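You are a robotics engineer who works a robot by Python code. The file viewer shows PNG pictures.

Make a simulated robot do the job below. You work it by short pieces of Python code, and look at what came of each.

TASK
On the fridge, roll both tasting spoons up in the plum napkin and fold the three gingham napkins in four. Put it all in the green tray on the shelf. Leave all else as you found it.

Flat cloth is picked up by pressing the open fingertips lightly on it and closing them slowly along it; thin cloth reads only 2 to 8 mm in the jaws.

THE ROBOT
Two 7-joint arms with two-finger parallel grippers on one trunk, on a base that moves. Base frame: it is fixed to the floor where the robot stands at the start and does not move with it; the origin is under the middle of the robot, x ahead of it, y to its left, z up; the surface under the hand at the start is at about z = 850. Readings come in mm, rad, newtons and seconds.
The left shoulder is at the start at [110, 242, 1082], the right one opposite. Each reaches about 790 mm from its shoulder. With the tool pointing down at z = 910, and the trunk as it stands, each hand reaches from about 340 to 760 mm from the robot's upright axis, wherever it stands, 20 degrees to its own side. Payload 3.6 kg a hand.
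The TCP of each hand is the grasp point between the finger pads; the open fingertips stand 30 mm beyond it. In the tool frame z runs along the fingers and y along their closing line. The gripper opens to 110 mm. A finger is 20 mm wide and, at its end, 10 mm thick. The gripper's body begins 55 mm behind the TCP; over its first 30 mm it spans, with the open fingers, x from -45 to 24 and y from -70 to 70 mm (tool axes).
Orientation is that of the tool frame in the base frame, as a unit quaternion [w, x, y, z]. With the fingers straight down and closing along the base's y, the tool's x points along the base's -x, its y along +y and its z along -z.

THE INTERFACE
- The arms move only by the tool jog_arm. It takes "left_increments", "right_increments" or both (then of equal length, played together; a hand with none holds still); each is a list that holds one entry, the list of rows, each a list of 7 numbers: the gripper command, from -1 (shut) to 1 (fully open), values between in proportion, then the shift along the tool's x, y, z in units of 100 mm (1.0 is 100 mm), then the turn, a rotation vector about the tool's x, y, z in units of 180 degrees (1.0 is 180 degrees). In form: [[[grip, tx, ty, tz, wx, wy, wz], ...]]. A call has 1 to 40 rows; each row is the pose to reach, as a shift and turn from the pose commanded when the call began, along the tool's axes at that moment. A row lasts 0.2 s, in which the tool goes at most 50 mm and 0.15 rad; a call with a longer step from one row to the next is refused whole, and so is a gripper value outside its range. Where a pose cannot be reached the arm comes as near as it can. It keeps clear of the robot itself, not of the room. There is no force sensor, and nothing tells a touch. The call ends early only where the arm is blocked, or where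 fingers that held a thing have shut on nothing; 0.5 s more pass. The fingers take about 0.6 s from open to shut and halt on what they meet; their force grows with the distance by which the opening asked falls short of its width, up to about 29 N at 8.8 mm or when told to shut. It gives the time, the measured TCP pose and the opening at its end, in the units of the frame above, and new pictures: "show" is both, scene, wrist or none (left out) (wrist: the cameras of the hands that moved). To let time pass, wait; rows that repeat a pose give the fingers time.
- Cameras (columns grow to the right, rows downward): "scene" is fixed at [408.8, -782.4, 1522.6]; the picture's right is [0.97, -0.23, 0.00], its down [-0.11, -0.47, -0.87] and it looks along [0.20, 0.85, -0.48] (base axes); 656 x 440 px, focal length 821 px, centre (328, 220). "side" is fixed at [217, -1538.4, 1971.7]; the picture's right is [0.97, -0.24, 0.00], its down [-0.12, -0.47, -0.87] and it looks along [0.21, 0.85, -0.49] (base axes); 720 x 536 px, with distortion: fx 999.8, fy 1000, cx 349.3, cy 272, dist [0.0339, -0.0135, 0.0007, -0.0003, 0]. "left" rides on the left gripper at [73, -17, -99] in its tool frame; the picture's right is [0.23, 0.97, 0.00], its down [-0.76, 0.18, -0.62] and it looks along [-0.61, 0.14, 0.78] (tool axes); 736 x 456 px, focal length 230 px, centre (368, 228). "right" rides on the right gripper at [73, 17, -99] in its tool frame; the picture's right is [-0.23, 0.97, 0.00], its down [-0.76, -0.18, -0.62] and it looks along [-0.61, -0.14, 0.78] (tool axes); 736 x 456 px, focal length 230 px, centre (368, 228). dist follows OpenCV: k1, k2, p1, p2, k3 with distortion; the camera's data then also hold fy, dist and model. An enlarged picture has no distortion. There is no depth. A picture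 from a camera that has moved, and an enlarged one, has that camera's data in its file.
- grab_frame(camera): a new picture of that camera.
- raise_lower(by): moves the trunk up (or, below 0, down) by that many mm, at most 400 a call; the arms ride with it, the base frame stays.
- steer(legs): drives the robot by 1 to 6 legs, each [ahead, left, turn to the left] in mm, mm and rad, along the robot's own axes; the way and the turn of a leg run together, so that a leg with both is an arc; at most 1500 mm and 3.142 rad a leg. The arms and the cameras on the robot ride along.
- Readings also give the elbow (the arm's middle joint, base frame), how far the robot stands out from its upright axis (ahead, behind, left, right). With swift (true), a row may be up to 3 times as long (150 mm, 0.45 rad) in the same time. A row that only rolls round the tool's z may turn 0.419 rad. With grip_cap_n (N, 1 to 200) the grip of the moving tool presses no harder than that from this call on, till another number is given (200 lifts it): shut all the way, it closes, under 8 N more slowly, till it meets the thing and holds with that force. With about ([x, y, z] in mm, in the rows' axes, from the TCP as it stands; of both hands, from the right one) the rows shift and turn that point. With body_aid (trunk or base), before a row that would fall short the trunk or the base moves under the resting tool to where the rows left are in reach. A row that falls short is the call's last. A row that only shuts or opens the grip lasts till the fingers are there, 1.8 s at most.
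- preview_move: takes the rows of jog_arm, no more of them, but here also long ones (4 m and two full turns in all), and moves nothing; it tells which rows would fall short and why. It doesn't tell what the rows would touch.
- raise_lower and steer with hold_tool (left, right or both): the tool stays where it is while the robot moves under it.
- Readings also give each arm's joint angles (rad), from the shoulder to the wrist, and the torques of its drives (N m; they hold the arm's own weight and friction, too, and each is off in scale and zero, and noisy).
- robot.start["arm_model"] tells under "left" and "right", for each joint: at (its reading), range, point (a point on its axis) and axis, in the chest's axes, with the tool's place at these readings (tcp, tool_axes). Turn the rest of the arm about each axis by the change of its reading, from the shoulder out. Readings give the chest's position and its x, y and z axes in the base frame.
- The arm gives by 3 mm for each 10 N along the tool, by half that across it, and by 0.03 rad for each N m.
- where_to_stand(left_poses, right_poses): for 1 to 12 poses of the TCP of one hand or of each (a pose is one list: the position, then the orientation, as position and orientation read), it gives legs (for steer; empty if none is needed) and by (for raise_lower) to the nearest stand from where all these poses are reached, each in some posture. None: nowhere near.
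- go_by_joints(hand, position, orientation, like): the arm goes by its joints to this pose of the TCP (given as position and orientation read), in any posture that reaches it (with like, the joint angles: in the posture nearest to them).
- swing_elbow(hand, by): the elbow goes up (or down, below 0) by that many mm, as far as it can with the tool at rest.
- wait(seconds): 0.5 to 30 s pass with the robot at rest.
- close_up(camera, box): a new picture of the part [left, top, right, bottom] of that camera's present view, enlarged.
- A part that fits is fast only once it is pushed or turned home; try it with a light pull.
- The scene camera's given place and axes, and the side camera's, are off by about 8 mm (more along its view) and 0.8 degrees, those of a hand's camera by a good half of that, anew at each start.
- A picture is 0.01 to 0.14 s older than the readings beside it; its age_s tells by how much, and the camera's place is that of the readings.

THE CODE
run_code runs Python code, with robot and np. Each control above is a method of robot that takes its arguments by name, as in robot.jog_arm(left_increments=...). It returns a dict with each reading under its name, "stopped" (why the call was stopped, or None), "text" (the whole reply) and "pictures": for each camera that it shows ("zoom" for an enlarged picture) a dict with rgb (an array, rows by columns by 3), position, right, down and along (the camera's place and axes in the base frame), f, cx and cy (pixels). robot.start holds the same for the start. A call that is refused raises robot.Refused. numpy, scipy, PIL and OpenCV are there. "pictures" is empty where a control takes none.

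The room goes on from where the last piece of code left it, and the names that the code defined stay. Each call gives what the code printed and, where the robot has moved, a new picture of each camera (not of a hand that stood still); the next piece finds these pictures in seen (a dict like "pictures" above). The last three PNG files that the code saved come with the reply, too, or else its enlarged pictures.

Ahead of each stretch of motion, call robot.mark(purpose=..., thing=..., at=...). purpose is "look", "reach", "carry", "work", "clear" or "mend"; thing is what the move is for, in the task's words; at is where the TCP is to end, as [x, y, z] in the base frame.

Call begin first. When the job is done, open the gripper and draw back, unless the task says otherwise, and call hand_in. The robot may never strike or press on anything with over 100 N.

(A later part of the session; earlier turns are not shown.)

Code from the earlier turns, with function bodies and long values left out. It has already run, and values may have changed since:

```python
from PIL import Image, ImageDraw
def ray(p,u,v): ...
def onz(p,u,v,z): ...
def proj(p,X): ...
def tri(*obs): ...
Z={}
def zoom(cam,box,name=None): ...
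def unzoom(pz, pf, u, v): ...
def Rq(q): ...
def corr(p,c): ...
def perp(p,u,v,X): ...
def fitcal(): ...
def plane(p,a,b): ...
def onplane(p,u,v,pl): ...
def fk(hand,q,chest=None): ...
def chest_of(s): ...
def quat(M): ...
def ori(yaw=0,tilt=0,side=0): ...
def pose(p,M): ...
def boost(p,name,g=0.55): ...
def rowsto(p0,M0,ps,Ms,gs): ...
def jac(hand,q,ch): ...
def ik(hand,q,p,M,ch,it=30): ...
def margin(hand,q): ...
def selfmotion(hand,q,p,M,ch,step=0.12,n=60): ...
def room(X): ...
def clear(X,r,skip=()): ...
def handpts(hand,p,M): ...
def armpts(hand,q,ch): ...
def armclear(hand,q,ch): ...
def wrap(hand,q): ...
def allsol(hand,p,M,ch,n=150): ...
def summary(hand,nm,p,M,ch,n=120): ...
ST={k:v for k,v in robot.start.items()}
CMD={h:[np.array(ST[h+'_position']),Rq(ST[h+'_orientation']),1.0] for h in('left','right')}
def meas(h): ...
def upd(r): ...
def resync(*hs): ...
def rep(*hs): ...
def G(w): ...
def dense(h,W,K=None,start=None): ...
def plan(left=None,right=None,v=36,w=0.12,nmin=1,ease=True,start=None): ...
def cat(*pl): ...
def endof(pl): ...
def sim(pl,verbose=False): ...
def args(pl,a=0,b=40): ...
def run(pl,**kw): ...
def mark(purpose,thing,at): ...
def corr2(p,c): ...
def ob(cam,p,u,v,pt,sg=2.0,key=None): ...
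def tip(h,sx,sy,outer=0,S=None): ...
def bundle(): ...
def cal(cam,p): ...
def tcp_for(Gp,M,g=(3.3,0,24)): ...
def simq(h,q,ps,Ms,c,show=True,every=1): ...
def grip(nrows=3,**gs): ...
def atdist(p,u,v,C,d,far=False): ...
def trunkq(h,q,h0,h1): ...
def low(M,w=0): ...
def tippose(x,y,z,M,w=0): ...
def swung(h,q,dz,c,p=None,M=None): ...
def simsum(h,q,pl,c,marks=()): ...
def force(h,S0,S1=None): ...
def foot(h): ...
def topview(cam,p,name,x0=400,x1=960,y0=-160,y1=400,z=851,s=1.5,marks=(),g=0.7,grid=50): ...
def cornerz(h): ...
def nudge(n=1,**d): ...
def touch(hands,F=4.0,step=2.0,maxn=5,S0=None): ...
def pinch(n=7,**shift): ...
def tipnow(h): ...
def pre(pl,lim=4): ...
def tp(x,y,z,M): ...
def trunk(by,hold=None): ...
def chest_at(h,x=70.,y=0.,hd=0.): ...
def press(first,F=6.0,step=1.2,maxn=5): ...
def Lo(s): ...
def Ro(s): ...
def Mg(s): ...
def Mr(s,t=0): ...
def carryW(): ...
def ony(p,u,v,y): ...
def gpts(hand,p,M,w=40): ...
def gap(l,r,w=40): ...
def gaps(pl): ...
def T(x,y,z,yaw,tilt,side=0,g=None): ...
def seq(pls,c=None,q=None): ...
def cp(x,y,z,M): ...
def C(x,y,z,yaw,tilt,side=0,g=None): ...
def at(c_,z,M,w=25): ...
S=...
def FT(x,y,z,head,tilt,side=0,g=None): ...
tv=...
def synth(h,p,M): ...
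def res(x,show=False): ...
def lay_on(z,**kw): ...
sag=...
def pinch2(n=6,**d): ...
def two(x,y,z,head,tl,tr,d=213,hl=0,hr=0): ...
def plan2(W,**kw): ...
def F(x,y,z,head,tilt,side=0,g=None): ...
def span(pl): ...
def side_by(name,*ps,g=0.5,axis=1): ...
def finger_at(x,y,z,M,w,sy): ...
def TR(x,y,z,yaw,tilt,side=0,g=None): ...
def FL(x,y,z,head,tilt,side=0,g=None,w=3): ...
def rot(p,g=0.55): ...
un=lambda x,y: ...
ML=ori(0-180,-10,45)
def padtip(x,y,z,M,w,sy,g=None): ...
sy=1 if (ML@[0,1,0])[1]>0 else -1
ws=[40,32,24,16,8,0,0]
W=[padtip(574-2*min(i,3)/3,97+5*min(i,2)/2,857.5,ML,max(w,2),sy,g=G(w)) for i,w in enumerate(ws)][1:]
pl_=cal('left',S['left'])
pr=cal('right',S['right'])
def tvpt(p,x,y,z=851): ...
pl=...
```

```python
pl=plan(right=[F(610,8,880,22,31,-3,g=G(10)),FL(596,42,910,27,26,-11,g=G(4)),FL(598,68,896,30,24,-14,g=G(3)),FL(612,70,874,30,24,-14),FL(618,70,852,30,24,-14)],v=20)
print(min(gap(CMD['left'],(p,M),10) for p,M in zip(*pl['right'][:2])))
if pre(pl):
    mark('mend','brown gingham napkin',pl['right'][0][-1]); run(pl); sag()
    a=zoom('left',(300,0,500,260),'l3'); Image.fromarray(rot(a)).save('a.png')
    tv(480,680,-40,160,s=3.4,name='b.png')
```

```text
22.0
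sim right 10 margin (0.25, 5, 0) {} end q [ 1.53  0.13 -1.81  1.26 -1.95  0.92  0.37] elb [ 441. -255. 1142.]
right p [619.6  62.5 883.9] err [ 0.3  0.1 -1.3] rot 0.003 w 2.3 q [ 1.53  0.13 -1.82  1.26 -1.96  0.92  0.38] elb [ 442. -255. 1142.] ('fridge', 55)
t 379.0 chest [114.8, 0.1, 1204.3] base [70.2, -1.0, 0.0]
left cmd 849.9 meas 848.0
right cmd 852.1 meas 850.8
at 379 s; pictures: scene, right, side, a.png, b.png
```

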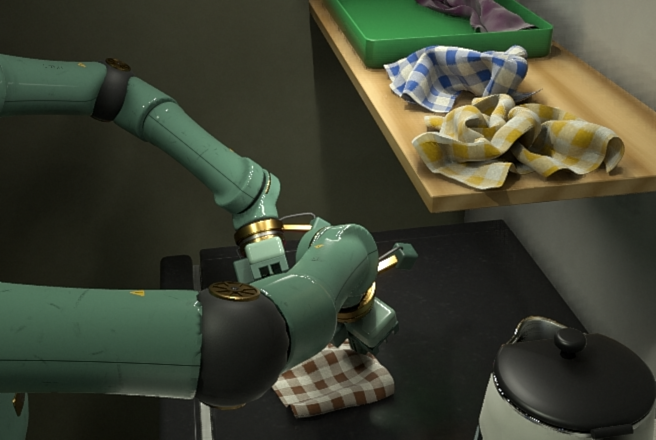

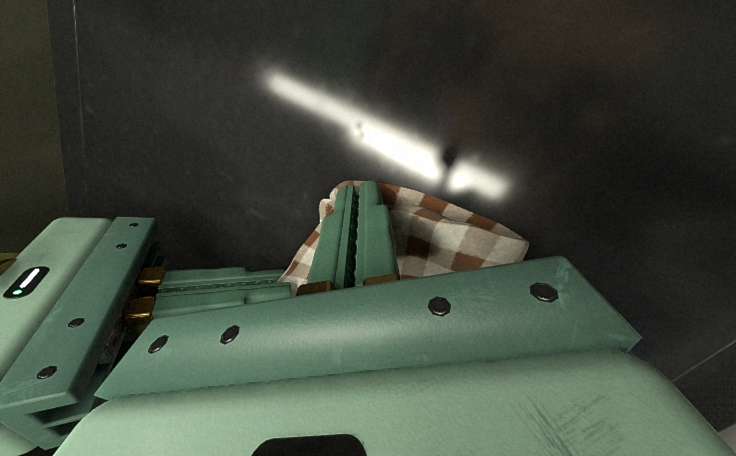

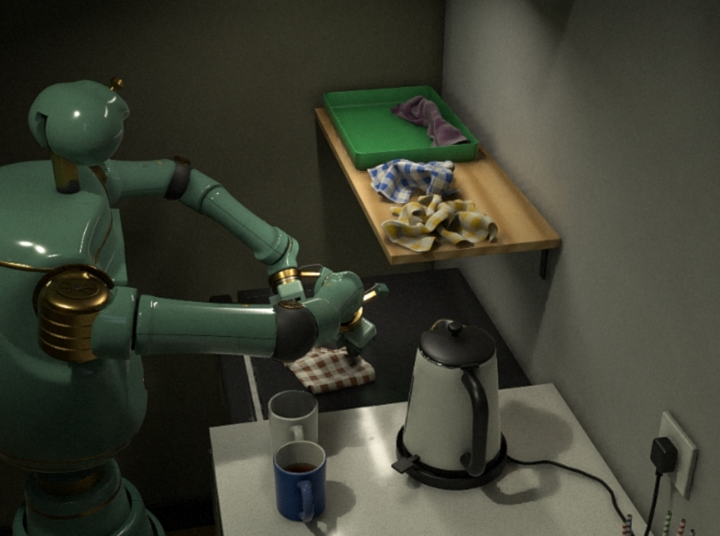

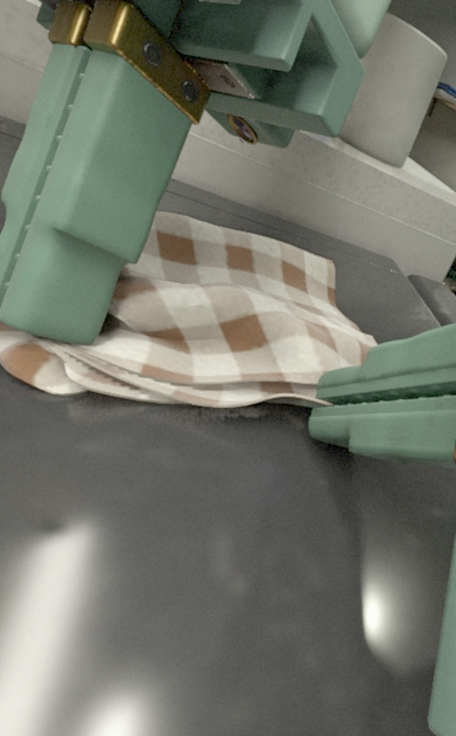

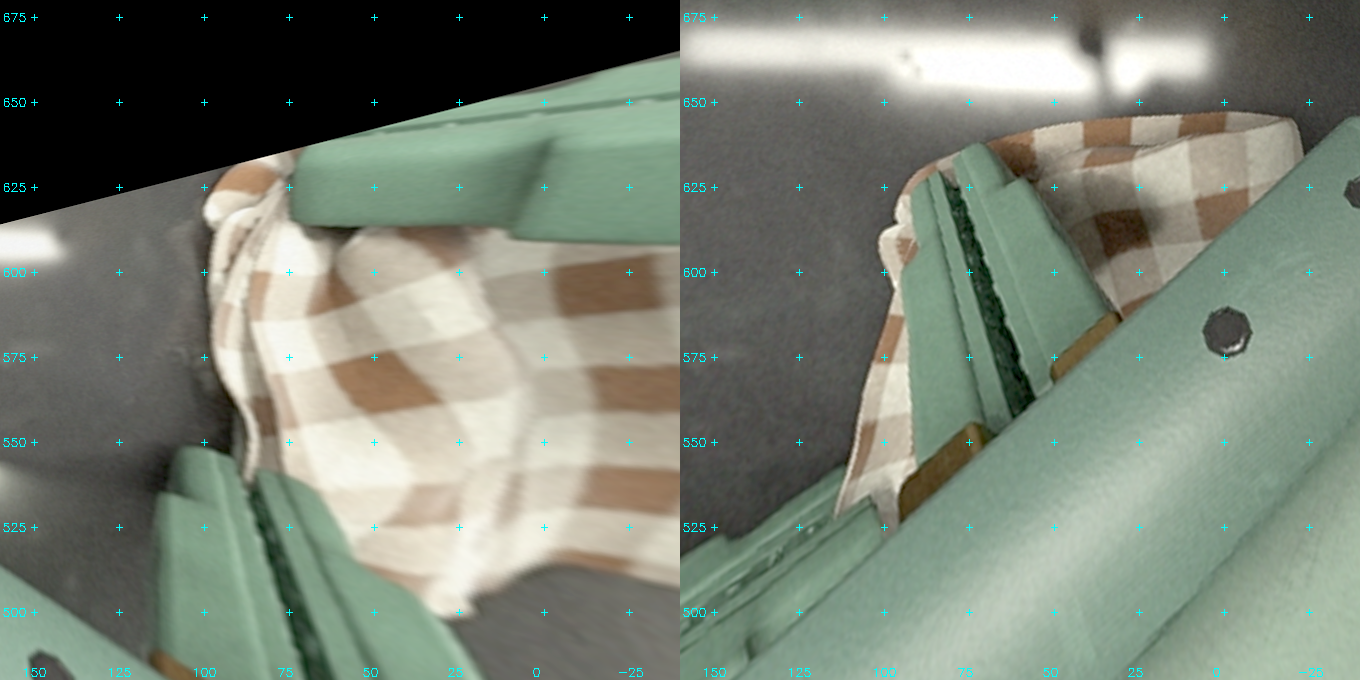

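```python
p1=plan(left=[padtip(538,101,858,ML,16,sy),padtip(538,122,860,ML,20,sy)],right=[CMD['right']]*2,v=12)
p2=plan(left=[FL(545,135,895,0,16,32,g=G(26),w=26),F(555,100,930,0,24,16,g=G(36)),F(562,45,938,2,29,2,g=G(46)),F(566,0,932,3,30,-6,g=G(50))],
        right=[FL(610,55,895,28,26,-12,g=G(8)),F(585,-50,975,20,34,-6,g=G(16)),F(560,-150,1075,12,36,0,g=G(24)),FT(545,-215,1160,8,34,g=G(28))],v=38,start=endof(p1))
pl=cat(p1,p2); print(gaps(pl))
if pre(pl):
    mark('clear','brown gingham napkin',pl['left'][0][-1]); run(pl)
    tv(450,720,-80,200,s=2.4,name='a.png')
    c=zoom('left',(230,70,460,270),'l'); d=zoom('scene',(250,310,410,430),'sc')
    side_by('b.png',c,d)
```

```text
29.8
sim left 18 margin (0.46, 4, 9) {'fridge': (23, 0), 'wallL': (44, 5)} end q [ 1.76  0.11 -1.87  1.72  1.61 -1.75 -0.81] elb [ 447.  248. 1211.]
sim right 18 margin (0.28, 4, 15) {'shelf': (27, 10)} end q [ 2.4   0.99 -1.86  2.21 -2.07  1.56  0.64] elb [ 288. -487. 1321.]
left p [561.   -4.5 960.4] err [ 1.1 -1.  -2.4] rot 0.008 w 48.8 q [ 1.74  0.11 -1.86  1.72  1.6  -1.77 -0.8 ] elb [ 447.  247. 1207.] ('shelf', 72)
right p [ 529.1 -217.8 1183.2] err [ 0.7 -0.5 -1.7] rot 0.006 w 28.1 q [ 2.37  1.   -1.83  2.22 -2.1   1.58  0.63] elb [ 291. -488. 1316.] ('kettle', 113)
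t 383.2 chest [115.0, 0.1, 1204.9] base [70.2, -1.0, 0.0]
at 383 s; pictures: scene, right, left, side, a.png, b.png
```

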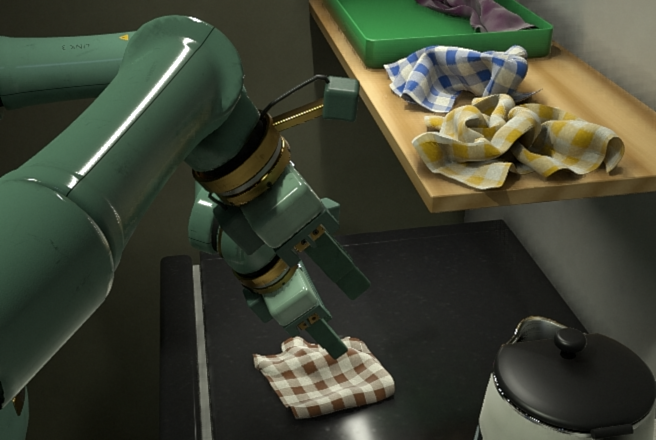

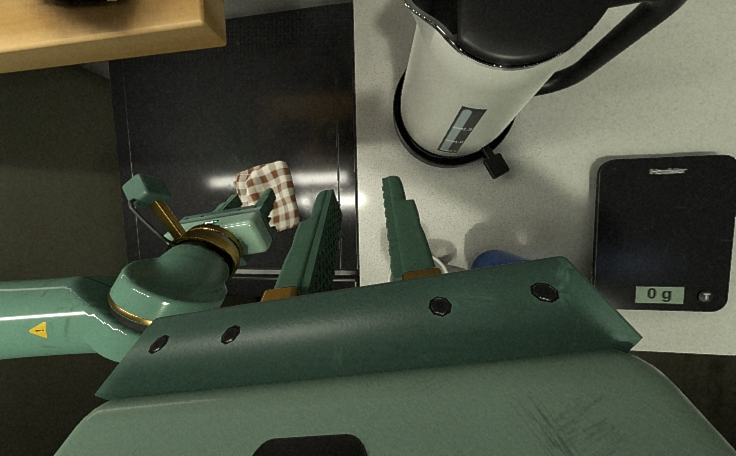

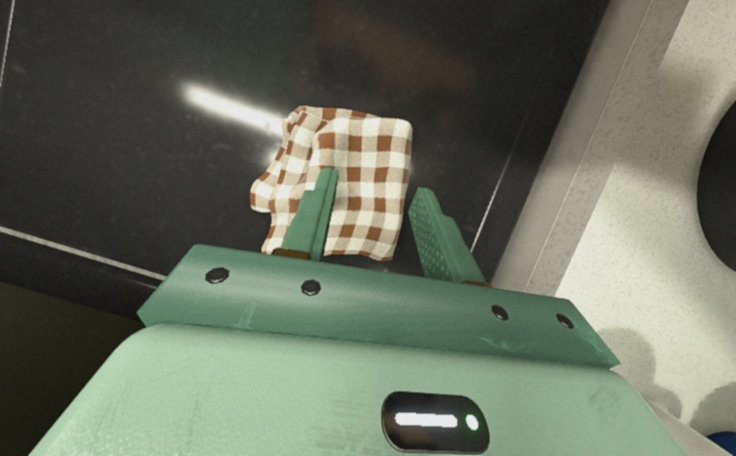

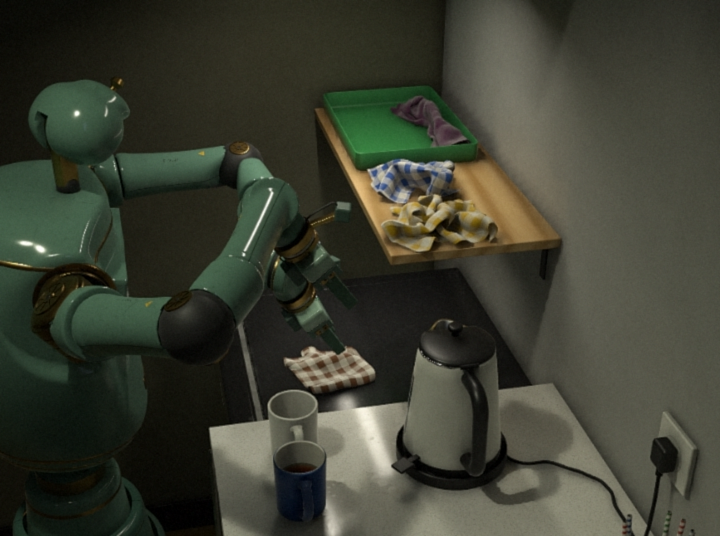

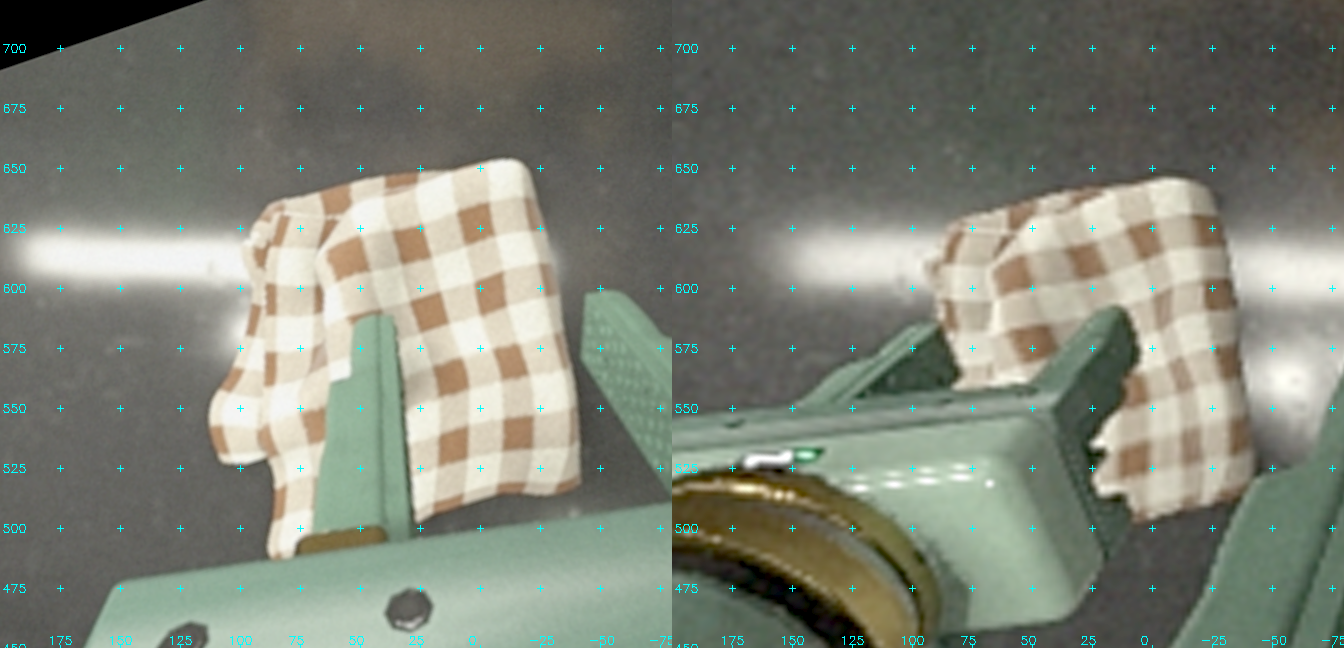

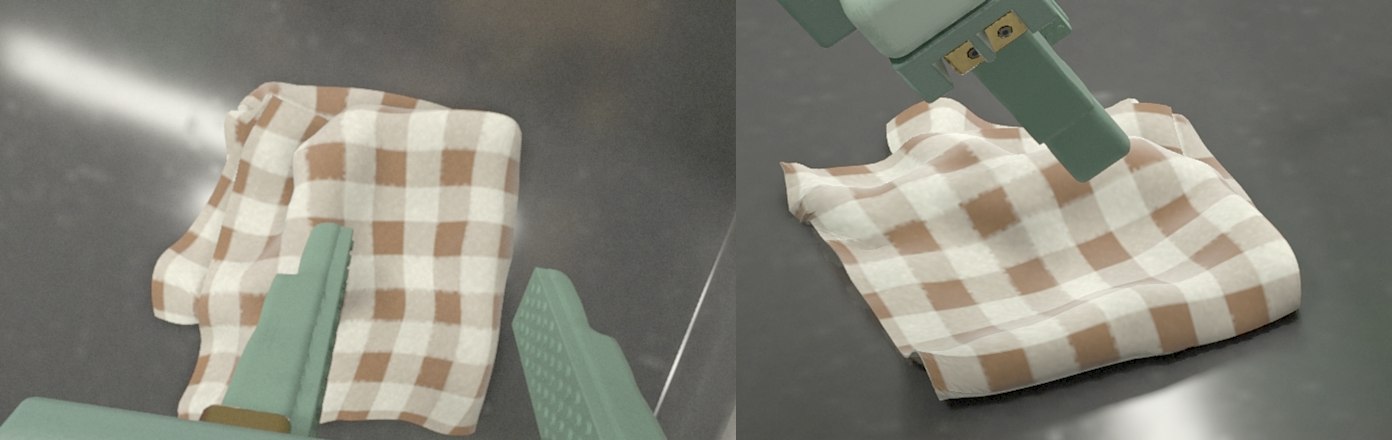

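```python
pl=plan(left=[F(577,-12,880,7,30,-3,g=G(44)),FL(579,-15,851,8,30,-2,g=G(42),w=42)],v=26)
if pre(pl):
    mark('reach','brown gingham napkin',pl['left'][0][-1]); run(pl); sag()
    a=zoom('left',(290,90,480,270),'l')
    pinch2(5,left=(-4,[0,3,0])); sag()
    c=zoom('left',(230,40,480,270),'l2'); d=zoom('scene',(250,310,410,430),'sc')
    side_by('b.png',a,c)
```

```text
sim left 5 margin (0.46, 2, 4) {} end q [ 1.56  0.06 -1.91  1.55  1.39 -1.63 -0.82] elb [ 443.  232. 1149.]
left p [575.  -18.3 880.9] err [ 2.1 -1.4 -2. ] rot 0.005 w 42.9 q [ 1.56  0.05 -1.91  1.53  1.38 -1.62 -0.82] elb [ 442.  229. 1148.] ('fridge', 59)
t 384.6 chest [114.9, -0.1, 1205.0] base [70.3, -1.0, 0.0]
left cmd 851.0 meas 848.9
right cmd 1154.4 meas 1152.6
left p [574.1 -15.5 878.9] err [ 1.2 -1.6 -0. ] rot 0.009 w 8.2 q [ 1.55  0.06 -1.92  1.54  1.37 -1.62 -0.81] elb [ 442.  232. 1146.] ('fridge', 57)
t 391.2 chest [114.6, -0.2, 1205.0] base [70.3, -1.0, 0.0]
left cmd 847.5 meas 847.6
right cmd 1154.4 meas 1152.6
at 392 s; pictures: scene, left, side, b.png
```

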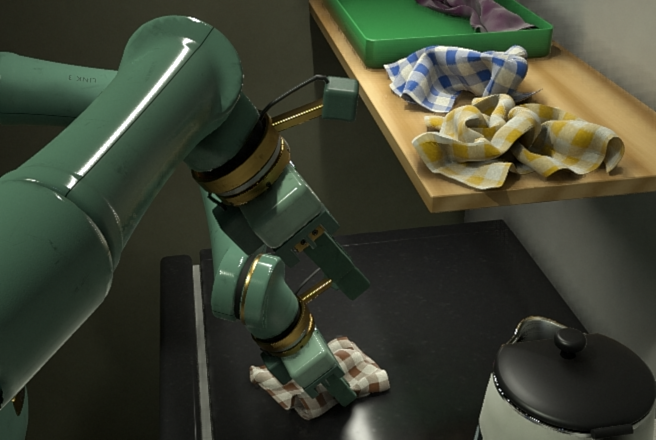

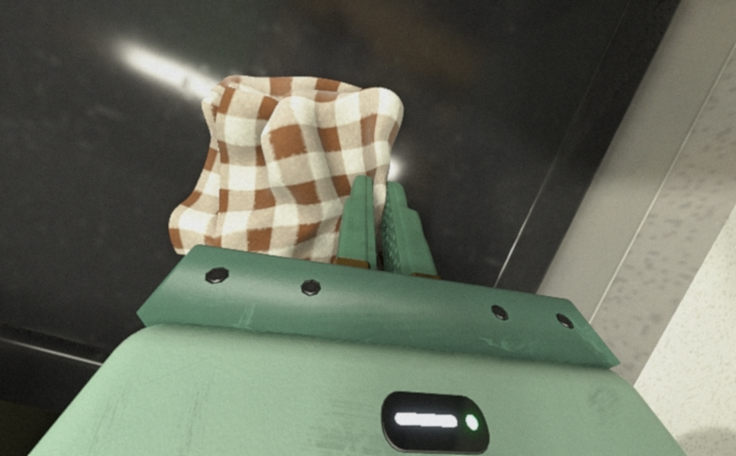

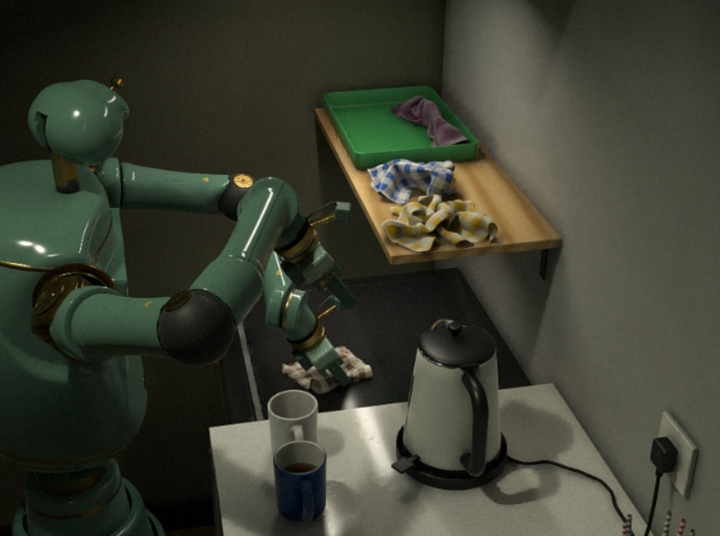

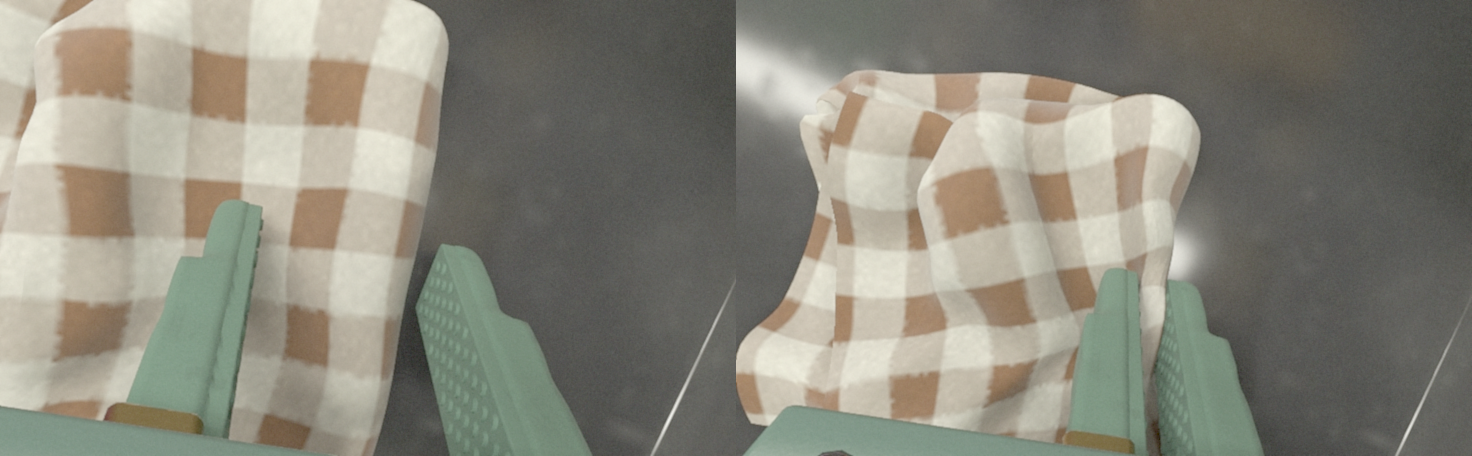

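```python
lift=plan(left=[F(578,-8,880,8,30,-2),F(574,25,935,6,30),F(568,85,1000,3,32),F(562,150,1050,0,35)],v=32)
q=seq([lift])
def trayplans(dz,y0=515,y1=405,x=766):
    s=endof(lift); s={h:[v[0]+[0,0,dz],v[1],v[2]] for h,v in s.items()}
    up=plan(left=[F(562,195,1200,0,40),F(590,240,1335,0,45),F(670,330,1385,0,42,-5),F(745,450,1375,-2,36,-15),F(x,y0,1335,-2,32,-22)],v=45,start=s)
    lay=plan(left=[F(x,y0-12,1305,-2,30,-24),F(x,y0-40,1265,-2,30,-26),F(x,y1+35,1225,-2,30,-26),FL(x,y1+5,1196,-2,30,-26),FL(x,y1,1191,-2,30,-26)],v=24,start=endof(up))
    return up,lay
for H in(180,220,260):
    print('H',H); up,lay=trayplans(H-118); seq([up,lay],chest_at(H),q)
```

```text
part 0 gap 
   left 10 bad 0 margin (np.float64(0.32), 4, 9) {} end q [ 1.95  0.74 -1.73  2.2   1.63 -1.7  -1.11] elb [ 377.  431. 1260.]
H 180
part 0 gap 
   left 15 bad 3 margin (np.float64(0.3), 7, 14) {'wallL': (21, 14)} end q [ 1.94  0.51 -0.85  0.51  1.11 -1.87 -2.7 ] elb [ 387.  375. 1362.]
part 1 gap 
   left 10 bad 3 margin (np.float64(0.3), 7, 3) {'shelf': (37, 9), 'wallL': (24, 0), 'trF': (27, 9)} end q [ 1.49  0.37 -0.58  0.88  0.91 -2.03 -2.36] elb [ 416.  341. 1241.]
H 220
part 0 gap 
   left 14 bad 3 margin (np.float64(0.1), 4, 11) {'wallL': (23, 13)} end q [ 1.97  0.38 -1.1   0.14  1.22 -1.56 -2.9 ] elb [ 391.  332. 1416.]
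part 1 gap 
   left 10 bad 3 margin (np.float64(-0.51), 4, 9) {'shelf': (37, 9), 'wallL': (26, 0), 'trF': (27, 9)} end q [ 1.92 -0.03 -0.72 -0.48  0.62 -1.05 -2.92] elb [ 404.  214. 1416.]
H 260
part 0 gap 
   left 15 bad 2 margin (np.float64(0.25), 7, 14) {'wallL': (23, 14)} end q [ 1.85  0.5  -1.28  0.39  1.41 -1.56 -2.75] elb [ 381.  367. 1421.]
part 1 gap 
   left 10 bad 2 margin (np.float64(0.18), 7, 1) {'shelf': (37, 9), 'wallL': (27, 0), 'trF': (27, 9)} end q [ 1.47  0.47 -1.06  0.82  1.12 -1.7  -2.29] elb [ 392.  361. 1319.]
at 392 s; pictures: none, as the robot has not moved
```

```python
if pre(lift):
    mark('carry','brown gingham napkin',(766,400,1220)); run(lift)
    c=zoom('side',(255,215,415,375),'s'); d=zoom('right',(40,120,220,270),'r')
    side_by('b.png',c,d)
```

```text
sim left 10 margin (0.32, 4, 9) {} end q [ 1.95  0.74 -1.73  2.2   1.63 -1.7  -1.11] elb [ 377.  431. 1260.]
left p [ 553.1  149.3 1078.5] err [ 0.1 -0.7 -1.8] rot 0.005 w 3.3 q [ 1.97  0.74 -1.75  2.2   1.62 -1.68 -1.09] elb [ 378.  429. 1263.] ('shelf', 69)
t 393.9 chest [114.8, 0.2, 1204.7] base [70.3, -1.0, 0.0]
at 395 s; pictures: scene, left, side, b.png
```

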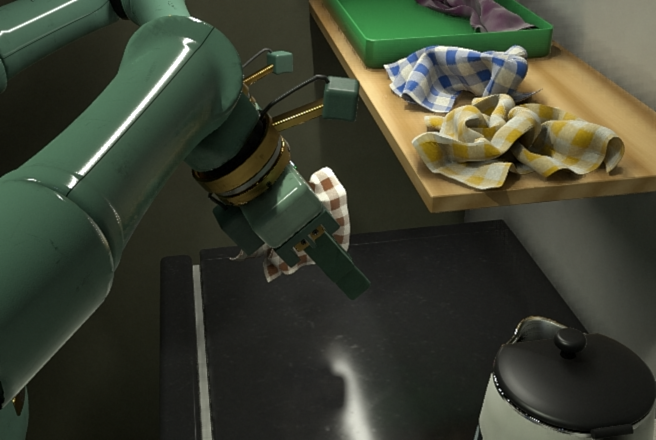

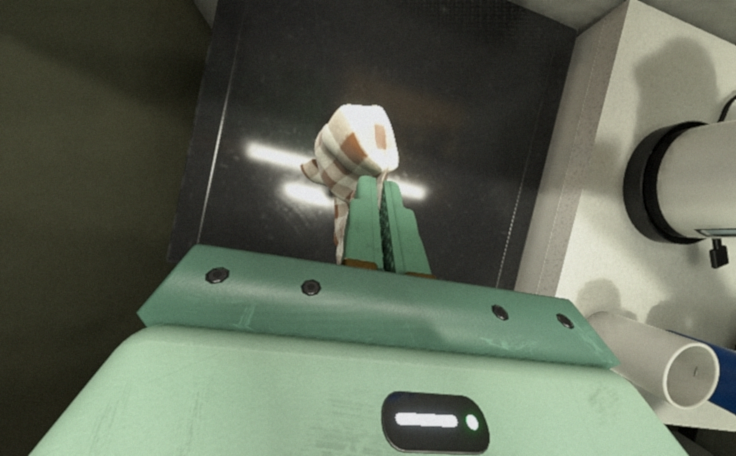

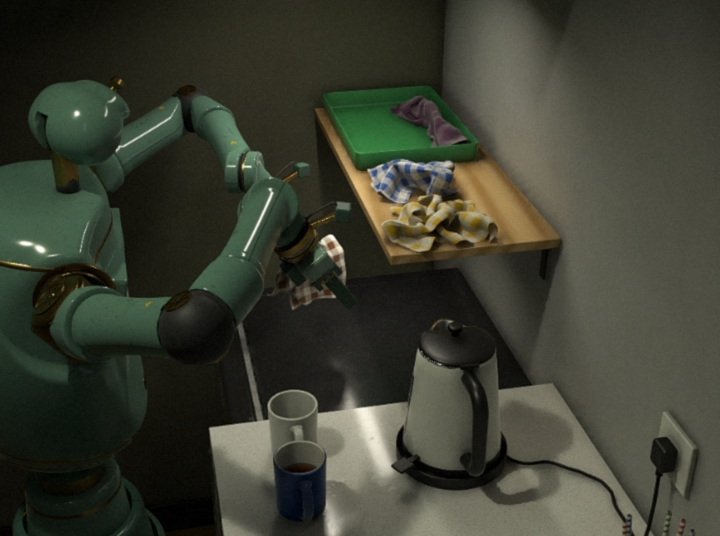

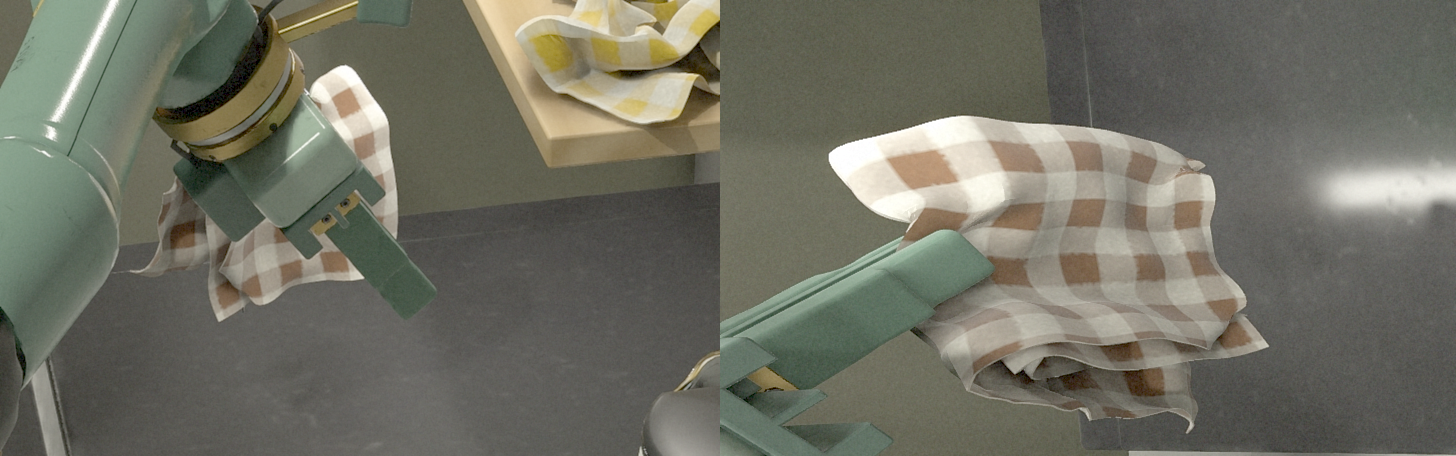

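```python
d=zoom('right',(60,150,200,270),'r'); c=zoom('left',(285,95,425,270),'l')
side_by('b.png',d,c)
pr=cal('right',Z['r']); ps=cal('side',Z['s'])
print(Z['s']['rgb'].shape)
```

```text
(540, 720, 3)
at 396 s; pictures: b.png
```

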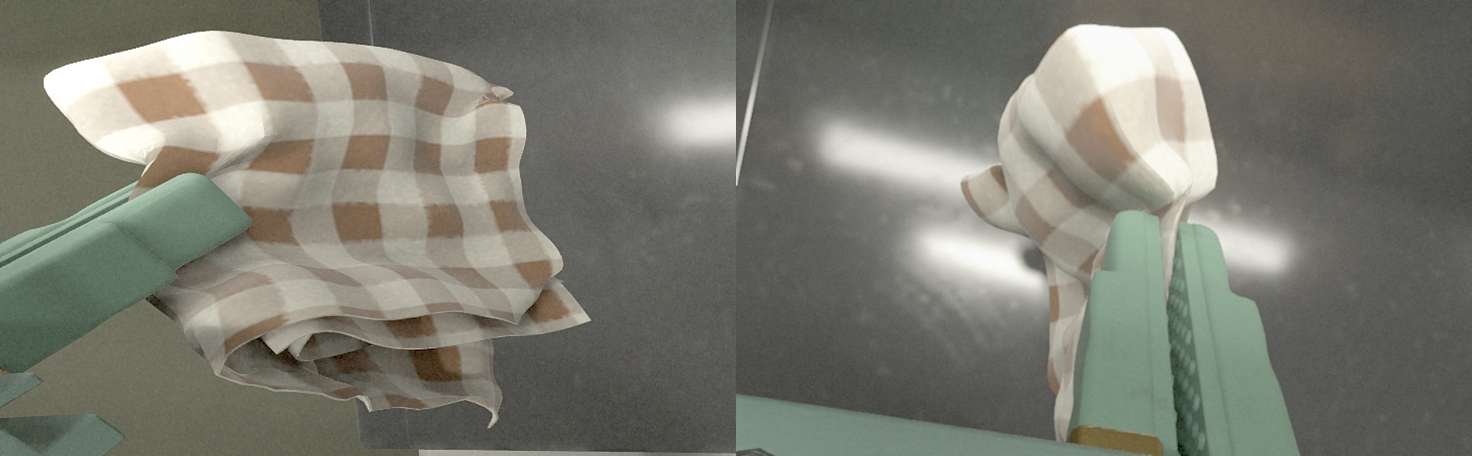

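```python
def trayplans(dz,y0=500,y1=395,x=766,t0=40,sd=-18,s=None):
    s=s or {'left':[CMD['left'][0]+[0,0,dz],CMD['left'][1],CMD['left'][2]]}
    up=plan(left=[F(566,190,1215+dz/3,0,40),F(590,235,1345,0,45),F(665,320,1385,0,46,-3),F(x-20,y0-50,1372,-2,t0+4,sd/2),F(x-6,y0,1330,-2,t0,sd)],v=45,start=s)
    lay=plan(left=[F(x-4,y0-10,1303,-2,t0-3,sd-3),F(x-2,y0-35,1265,-2,t0-6,-24),F(x,y1+35,1225,-2,32,-26),FL(x,y1+6,1196,-2,31,-26),FL(x,y1,1191,-2,31,-26)],v=24,start=endof(up))
    return up,lay
qn={'left':np.array(ST['left_joint angles'])}
for H in(200,240):
  for y0,y1,t0,sd in((500,395,40,-15),(510,405,38,-10),(480,375,36,-15)):
    print('H',H,y0,t0,sd); up,lay=trayplans(H-118,y0,y1,766,t0,sd); seq([up,lay],chest_at(H),qn)
```

```text
H 200 500 40 -15
part 0 gap 
   left 15 bad 0 margin (np.float64(0.28), 7, 14) {'wallL': (22, 14)} end q [ 2.01  0.62 -1.48  0.55  1.71 -1.52 -2.73] elb [ 367.  399. 1386.]
part 1 gap 
   left 9 bad 0 margin (np.float64(0.31), 7, 0) {'shelf': (36, 8), 'wallL': (28, 0), 'trF': (26, 8)} end q [ 1.84  0.55 -1.67  0.92  1.57 -1.62 -2.15] elb [ 392.  379. 1337.]
H 200 510 38 -10
part 0 gap 
   left 15 bad 2 margin (np.float64(0.18), 7, 12) {'wallL': (7, 14)} end q [ 1.92  0.62 -1.05  0.53  1.5  -1.69 -2.78] elb [ 371.  402. 1372.]
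part 1 gap 
   left 9 bad 1 margin (np.float64(0.1), 7, 1) {'shelf': (36, 8), 'wallL': (9, 0), 'trF': (26, 8)} end q [ 1.5   0.45 -0.8   0.91  1.05 -1.93 -2.29] elb [ 405.  360. 1262.]
H 200 480 36 -15
part 0 gap 
   left 14 bad 0 margin (np.float64(0.24), 7, 13) {'wallL': (42, 13)} end q [ 2.03  0.5  -1.5   0.39  1.75 -1.58 -2.76] elb [ 382.  366. 1396.]
part 1 gap 
   left 9 bad 0 margin (np.float64(0.28), 7, 0) {'shelf': (36, 8), 'trF': (27, 8)} end q [ 1.85  0.52 -1.7   0.94  1.59 -1.64 -2.1 ] elb [ 396.  371. 1341.]
H 240 500 40 -15
part 0 gap 
   left 14 bad 0 margin (np.float64(0.31), 7, 13) {'wallL': (22, 13)} end q [ 1.92  0.67 -1.52  0.65  1.69 -1.43 -2.69] elb [ 357.  413. 1406.]
part 1 gap 
   left 9 bad 0 margin (np.float64(0.35), 7, 0) {'shelf': (36, 8), 'wallL': (28, 0), 'trF': (26, 8)} end q [ 1.76  0.53 -1.71  0.89  1.52 -1.52 -2.16] elb [ 389.  374. 1361.]
H 240 510 38 -10
part 0 gap 
   left 14 bad 0 margin (np.float64(0.01), 7, 13) {'wallL': (3, 13)} end q [ 1.9   0.5  -1.14  0.23  1.54 -1.49 -2.99] elb [ 379.  368. 1417.]
part 1 gap 
   left 9 bad 0 margin (np.float64(0.04), 7, 0) {'shelf': (36, 8), 'wallL': (9, 0), 'trF': (26, 8)} end q [ 1.66  0.54 -1.47  0.88  1.39 -1.61 -2.2 ] elb [ 389.  378. 1339.]
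H 240 480 36 -15
part 0 gap 
   left 13 bad 0 margin (np.float64(0.31), 7, 12) {'wallL': (42, 12)} end q [ 1.94  0.58 -1.53  0.55  1.74 -1.51 -2.69] elb [ 370.  388. 1414.]
part 1 gap 
   left 9 bad 0 margin (np.float64(0.34), 7, 0) {'shelf': (36, 8), 'trF': (27, 8)} end q [ 1.77  0.5  -1.74  0.91  1.54 -1.54 -2.11] elb [ 393.  366. 1364.]
at 396 s; pictures: none, as the robot has not moved
```

```python
trunk(82)
up,lay=trayplans(0,492,390,766,40,-17)
L=[F(566,190,1235,0,40),F(590,235,1345,0,45),F(665,320,1385,0,46,-3),F(746,440,1372,-2,44,-9),F(760,492,1335,-2,40,-17)]
Rr=[FT(552,-205,1255,8,36),FT(570,-170,1275,8,38),FT(610,-100,1290,8,40),FT(655,-10,1292,8,42),FT(690,55,1285,8,42)]
pl=plan(left=L,right=Rr,v=42); print(gaps(pl))
if pre(pl):
    mark('carry','brown gingham napkin',(766,400,1220)); run(pl)
    c=zoom('side',(310,20,490,180),'s'); d=zoom('left',(230,60,520,300),'l')
    side_by('b.png',c,d)
```

```text
left p [ 553.8  149.3 1159.7] err [0. 0. 0.] rot 0.0 w 3.3 q [ 1.82  0.72 -1.66  2.12  1.61 -1.72 -1.16] elb [ 363.  426. 1326.] ('wallL', 95)
right p [ 529.4 -217.4 1263.4] err [0. 0. 0.] rot 0.0 w 28.1 q [ 1.95  0.98 -1.43  2.15 -2.3   1.81  0.47] elb [ 301. -484. 1347.] ('kettle', 179)
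t 397.3 chest [94.5, 0.1, 1285.8] base [70.2, -1.0, 0.0]
241.4
sim left 16 margin (0.33, 7, 15) {'wallL': (34, 15)} end q [ 1.99  0.6  -1.38  0.57  1.6  -1.57 -2.67] elb [ 370.  393. 1382.]
sim right 16 margin (0.37, 4, 0) {} end q [ 1.95  0.   -1.47  1.14 -2.46  1.67  0.52] elb [ 411. -213. 1381.]
left p [ 748.5  484.1 1363.8] err [-0.4  0.5  0.4] rot 0.007 w 3.0 q [ 1.98  0.6  -1.34  0.58  1.58 -1.58 -2.67] elb [ 369.  395. 1381.] ('wallL', 33)
right p [ 670.7   52.  1309.4] err [ 0.6 -0.2  2.1] rot 0.003 w 28.1 q [ 1.96  0.   -1.48  1.13 -2.45  1.67  0.52] elb [ 409. -213. 1384.] ('shelf', 141)
t 402.0 chest [93.8, 0.4, 1287.1] base [70.2, -1.0, 0.0]
at 403 s; pictures: scene, right, left, side, b.png
```

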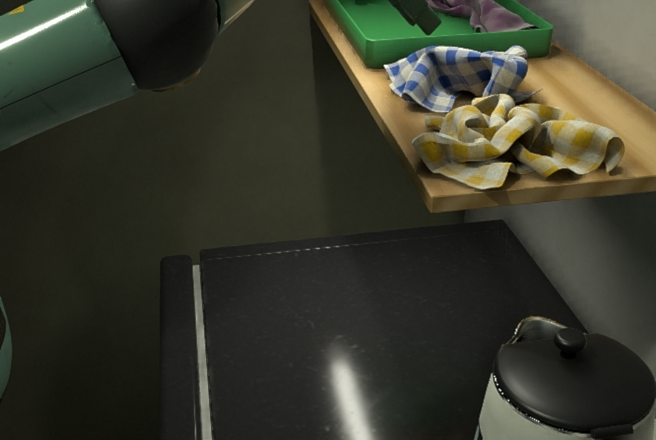

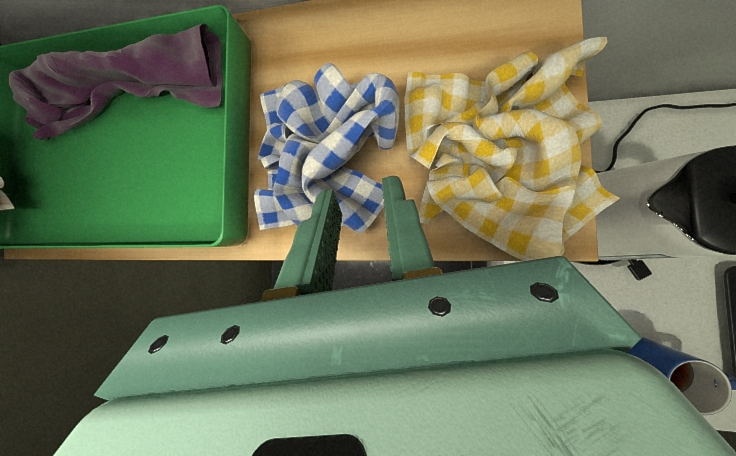

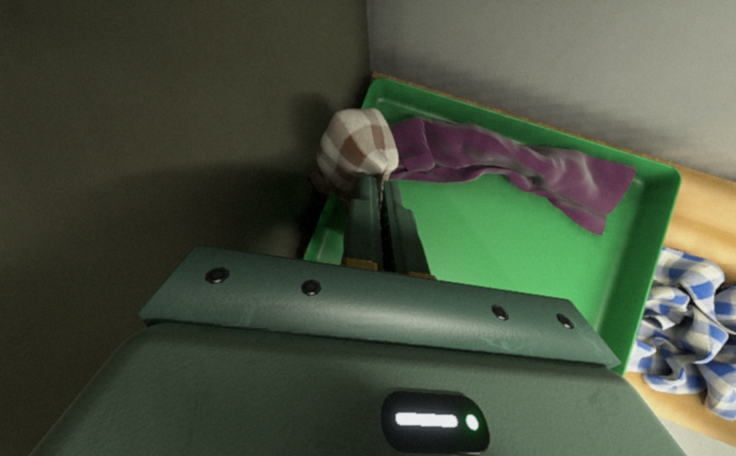

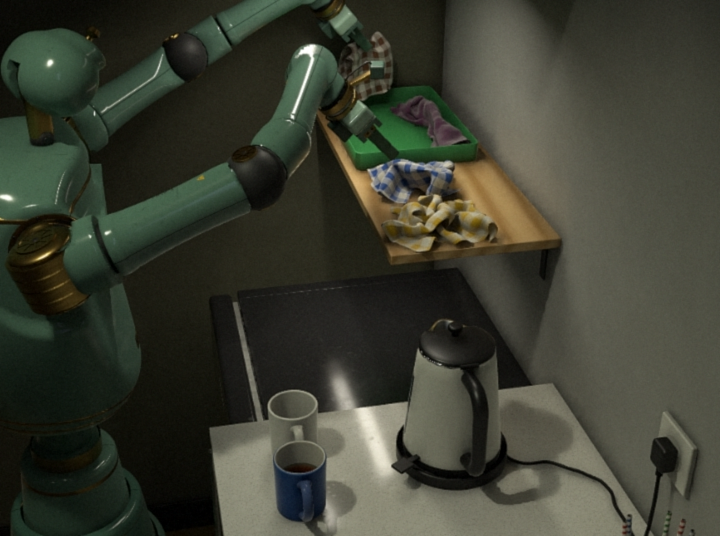

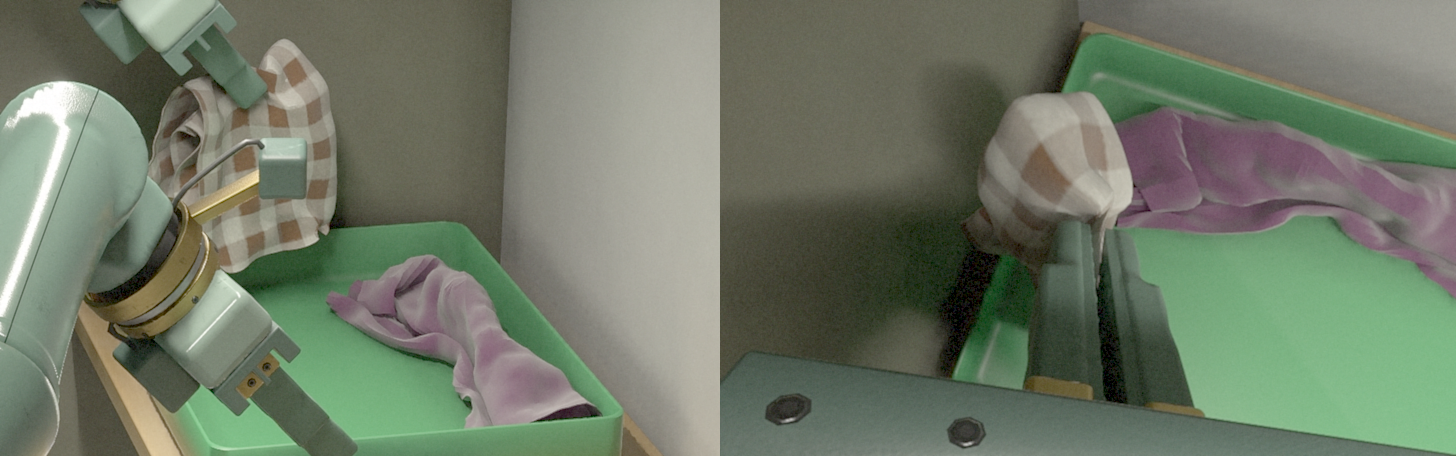

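```python
pr=cal('right',robot.grab_frame(camera='right')['pictures']['right'])
print(ony(pr,13,208,495).round(),ony(pr,3,180,495).round())
x=770
lay=plan(left=[F(x-6,480,1305,-2,38,-20),F(x-3,456,1268,-2,36,-24),F(x,422,1228,-2,34,-26),FL(x,394,1198,-2,33,-26),FL(x,388,1191,-2,33,-26)],v=22)
if pre(lay):
    mark('carry','brown gingham napkin',lay['left'][0][-1]); run(lay); sag()
    tv(650,940,200,580,s=1.9,z=1190,name='a.png')
    c=zoom('side',(310,50,490,180),'s'); d=zoom('left',(200,40,480,280),'l')
    side_by('b.png',c,d)
```

```text
[ 719.  495. 1214.] [ 752.  495. 1222.]
sim left 10 margin (0.37, 7, 0) {'shelf': (34, 9), 'wallL': (39, 0), 'trF': (27, 9)} end q [ 1.76  0.54 -1.51  0.93  1.45 -1.66 -2.14] elb [ 394.  377. 1321.]
left p [ 761.8  375.7 1224.8] err [-1.4  0.6  1.5] rot 0.008 w 4.3 q [ 1.77  0.55 -1.52  0.96  1.45 -1.66 -2.12] elb [ 391.  381. 1323.] ('trF', 27)
t 405.3 chest [93.5, 0.2, 1287.3] base [70.3, -1.0, 0.0]
left cmd 1190.8 meas 1192.3
right cmd 1278.3 meas 1280.8
at 405 s; pictures: scene, left, side, a.png, b.png
```

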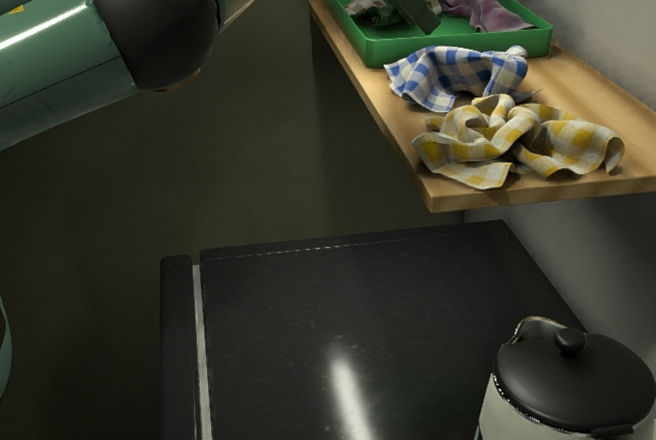

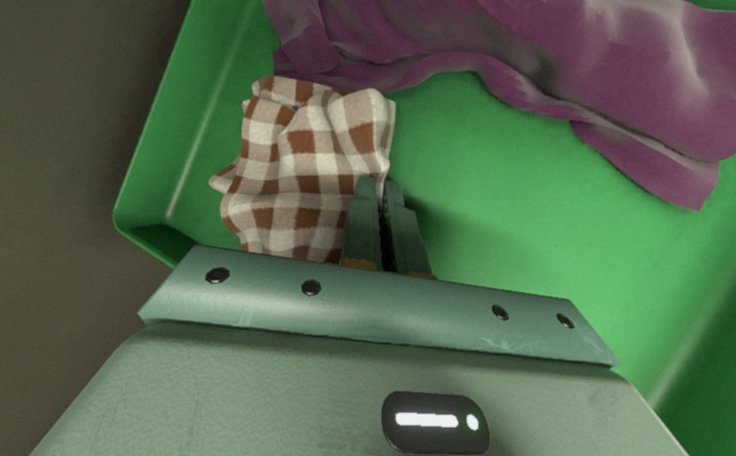

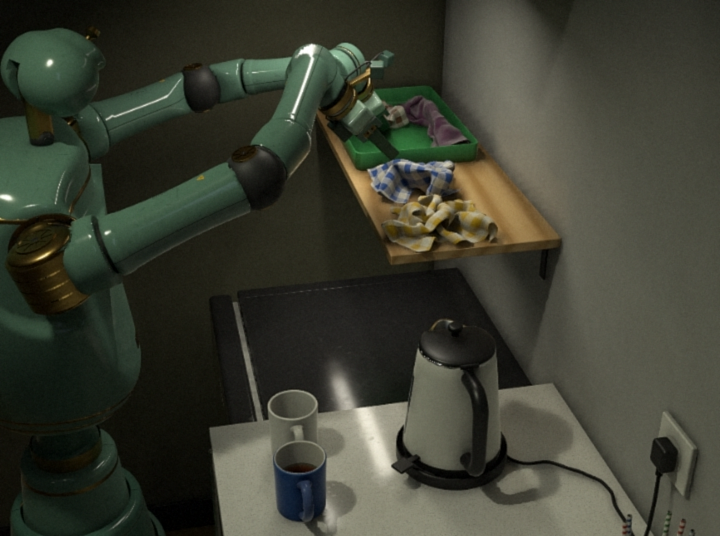

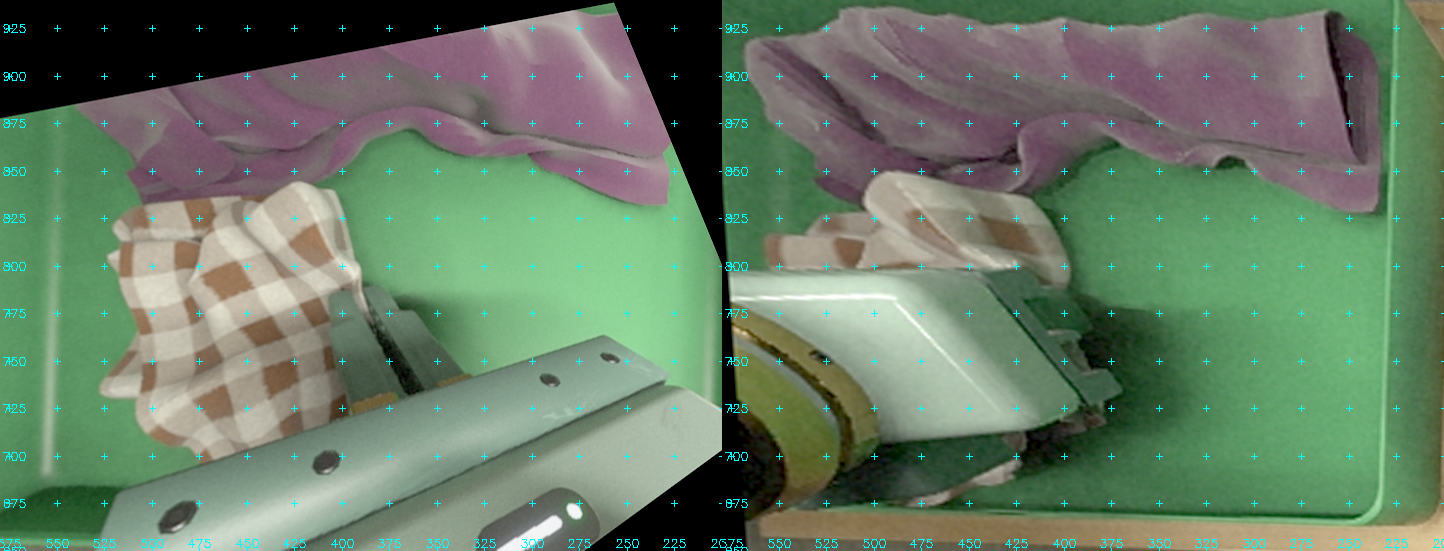

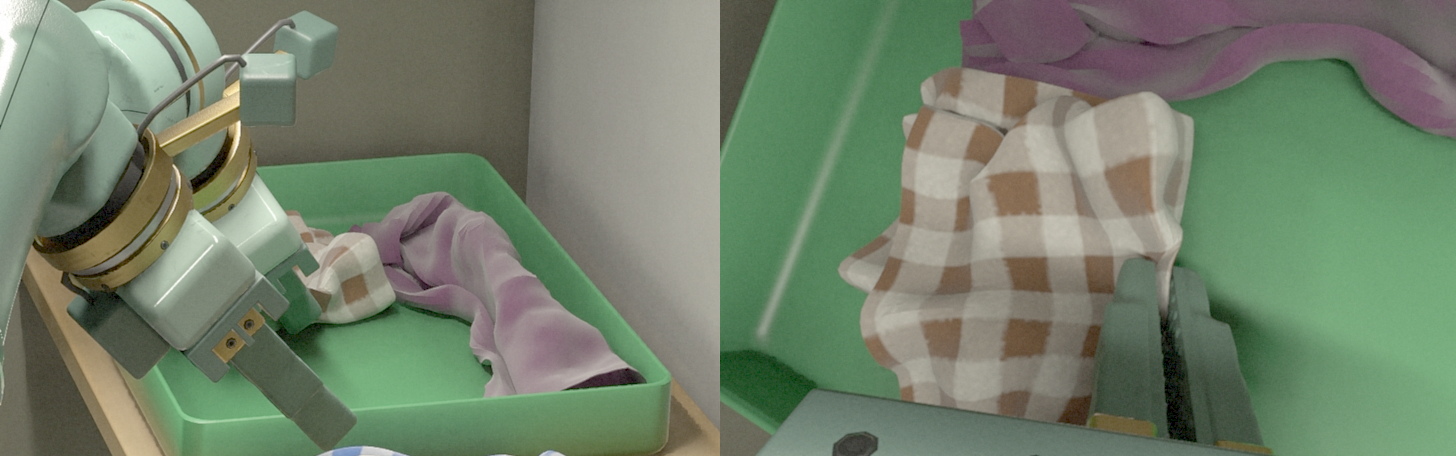

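```python
p1=plan(left=[FL(770,385,1191,-2,33,-26,g=G(22),w=22)],nmin=3,ease=False)
p2=plan(left=[F(756,370,1228,-2,33,-22,g=G(26)),F(745,365,1275,-2,36,-8,g=G(28))],v=26,start=endof(p1))
pl=cat(p1,p2)
if pre(pl):
    mark('clear','brown gingham napkin',pl['left'][0][-1]); run(pl)
    tv(650,940,200,580,s=1.9,z=1195,name='a.png')
    c=zoom('right',(0,100,170,260),'r'); d=zoom('left',(190,80,420,280),'l')
    side_by('b.png',c,d)
```

```text
sim left 8 margin (0.74, 7, 7) {'shelf': (35, 0), 'trF': (28, 0)} end q [ 1.86  0.67 -1.36  1.05  1.72 -1.7  -2.26] elb [ 367.  414. 1349.]
left p [ 734.8  361.4 1306.4] err [-0.7  0.2  1.5] rot 0.007 w 26.4 q [ 1.88  0.69 -1.38  1.07  1.74 -1.69 -2.26] elb [ 365.  417. 1351.] ('trF', 97)
t 407.5 chest [94.3, 0.0, 1286.0] base [70.2, -1.0, 0.0]
at 407 s; pictures: scene, left, side, a.png, b.png
```

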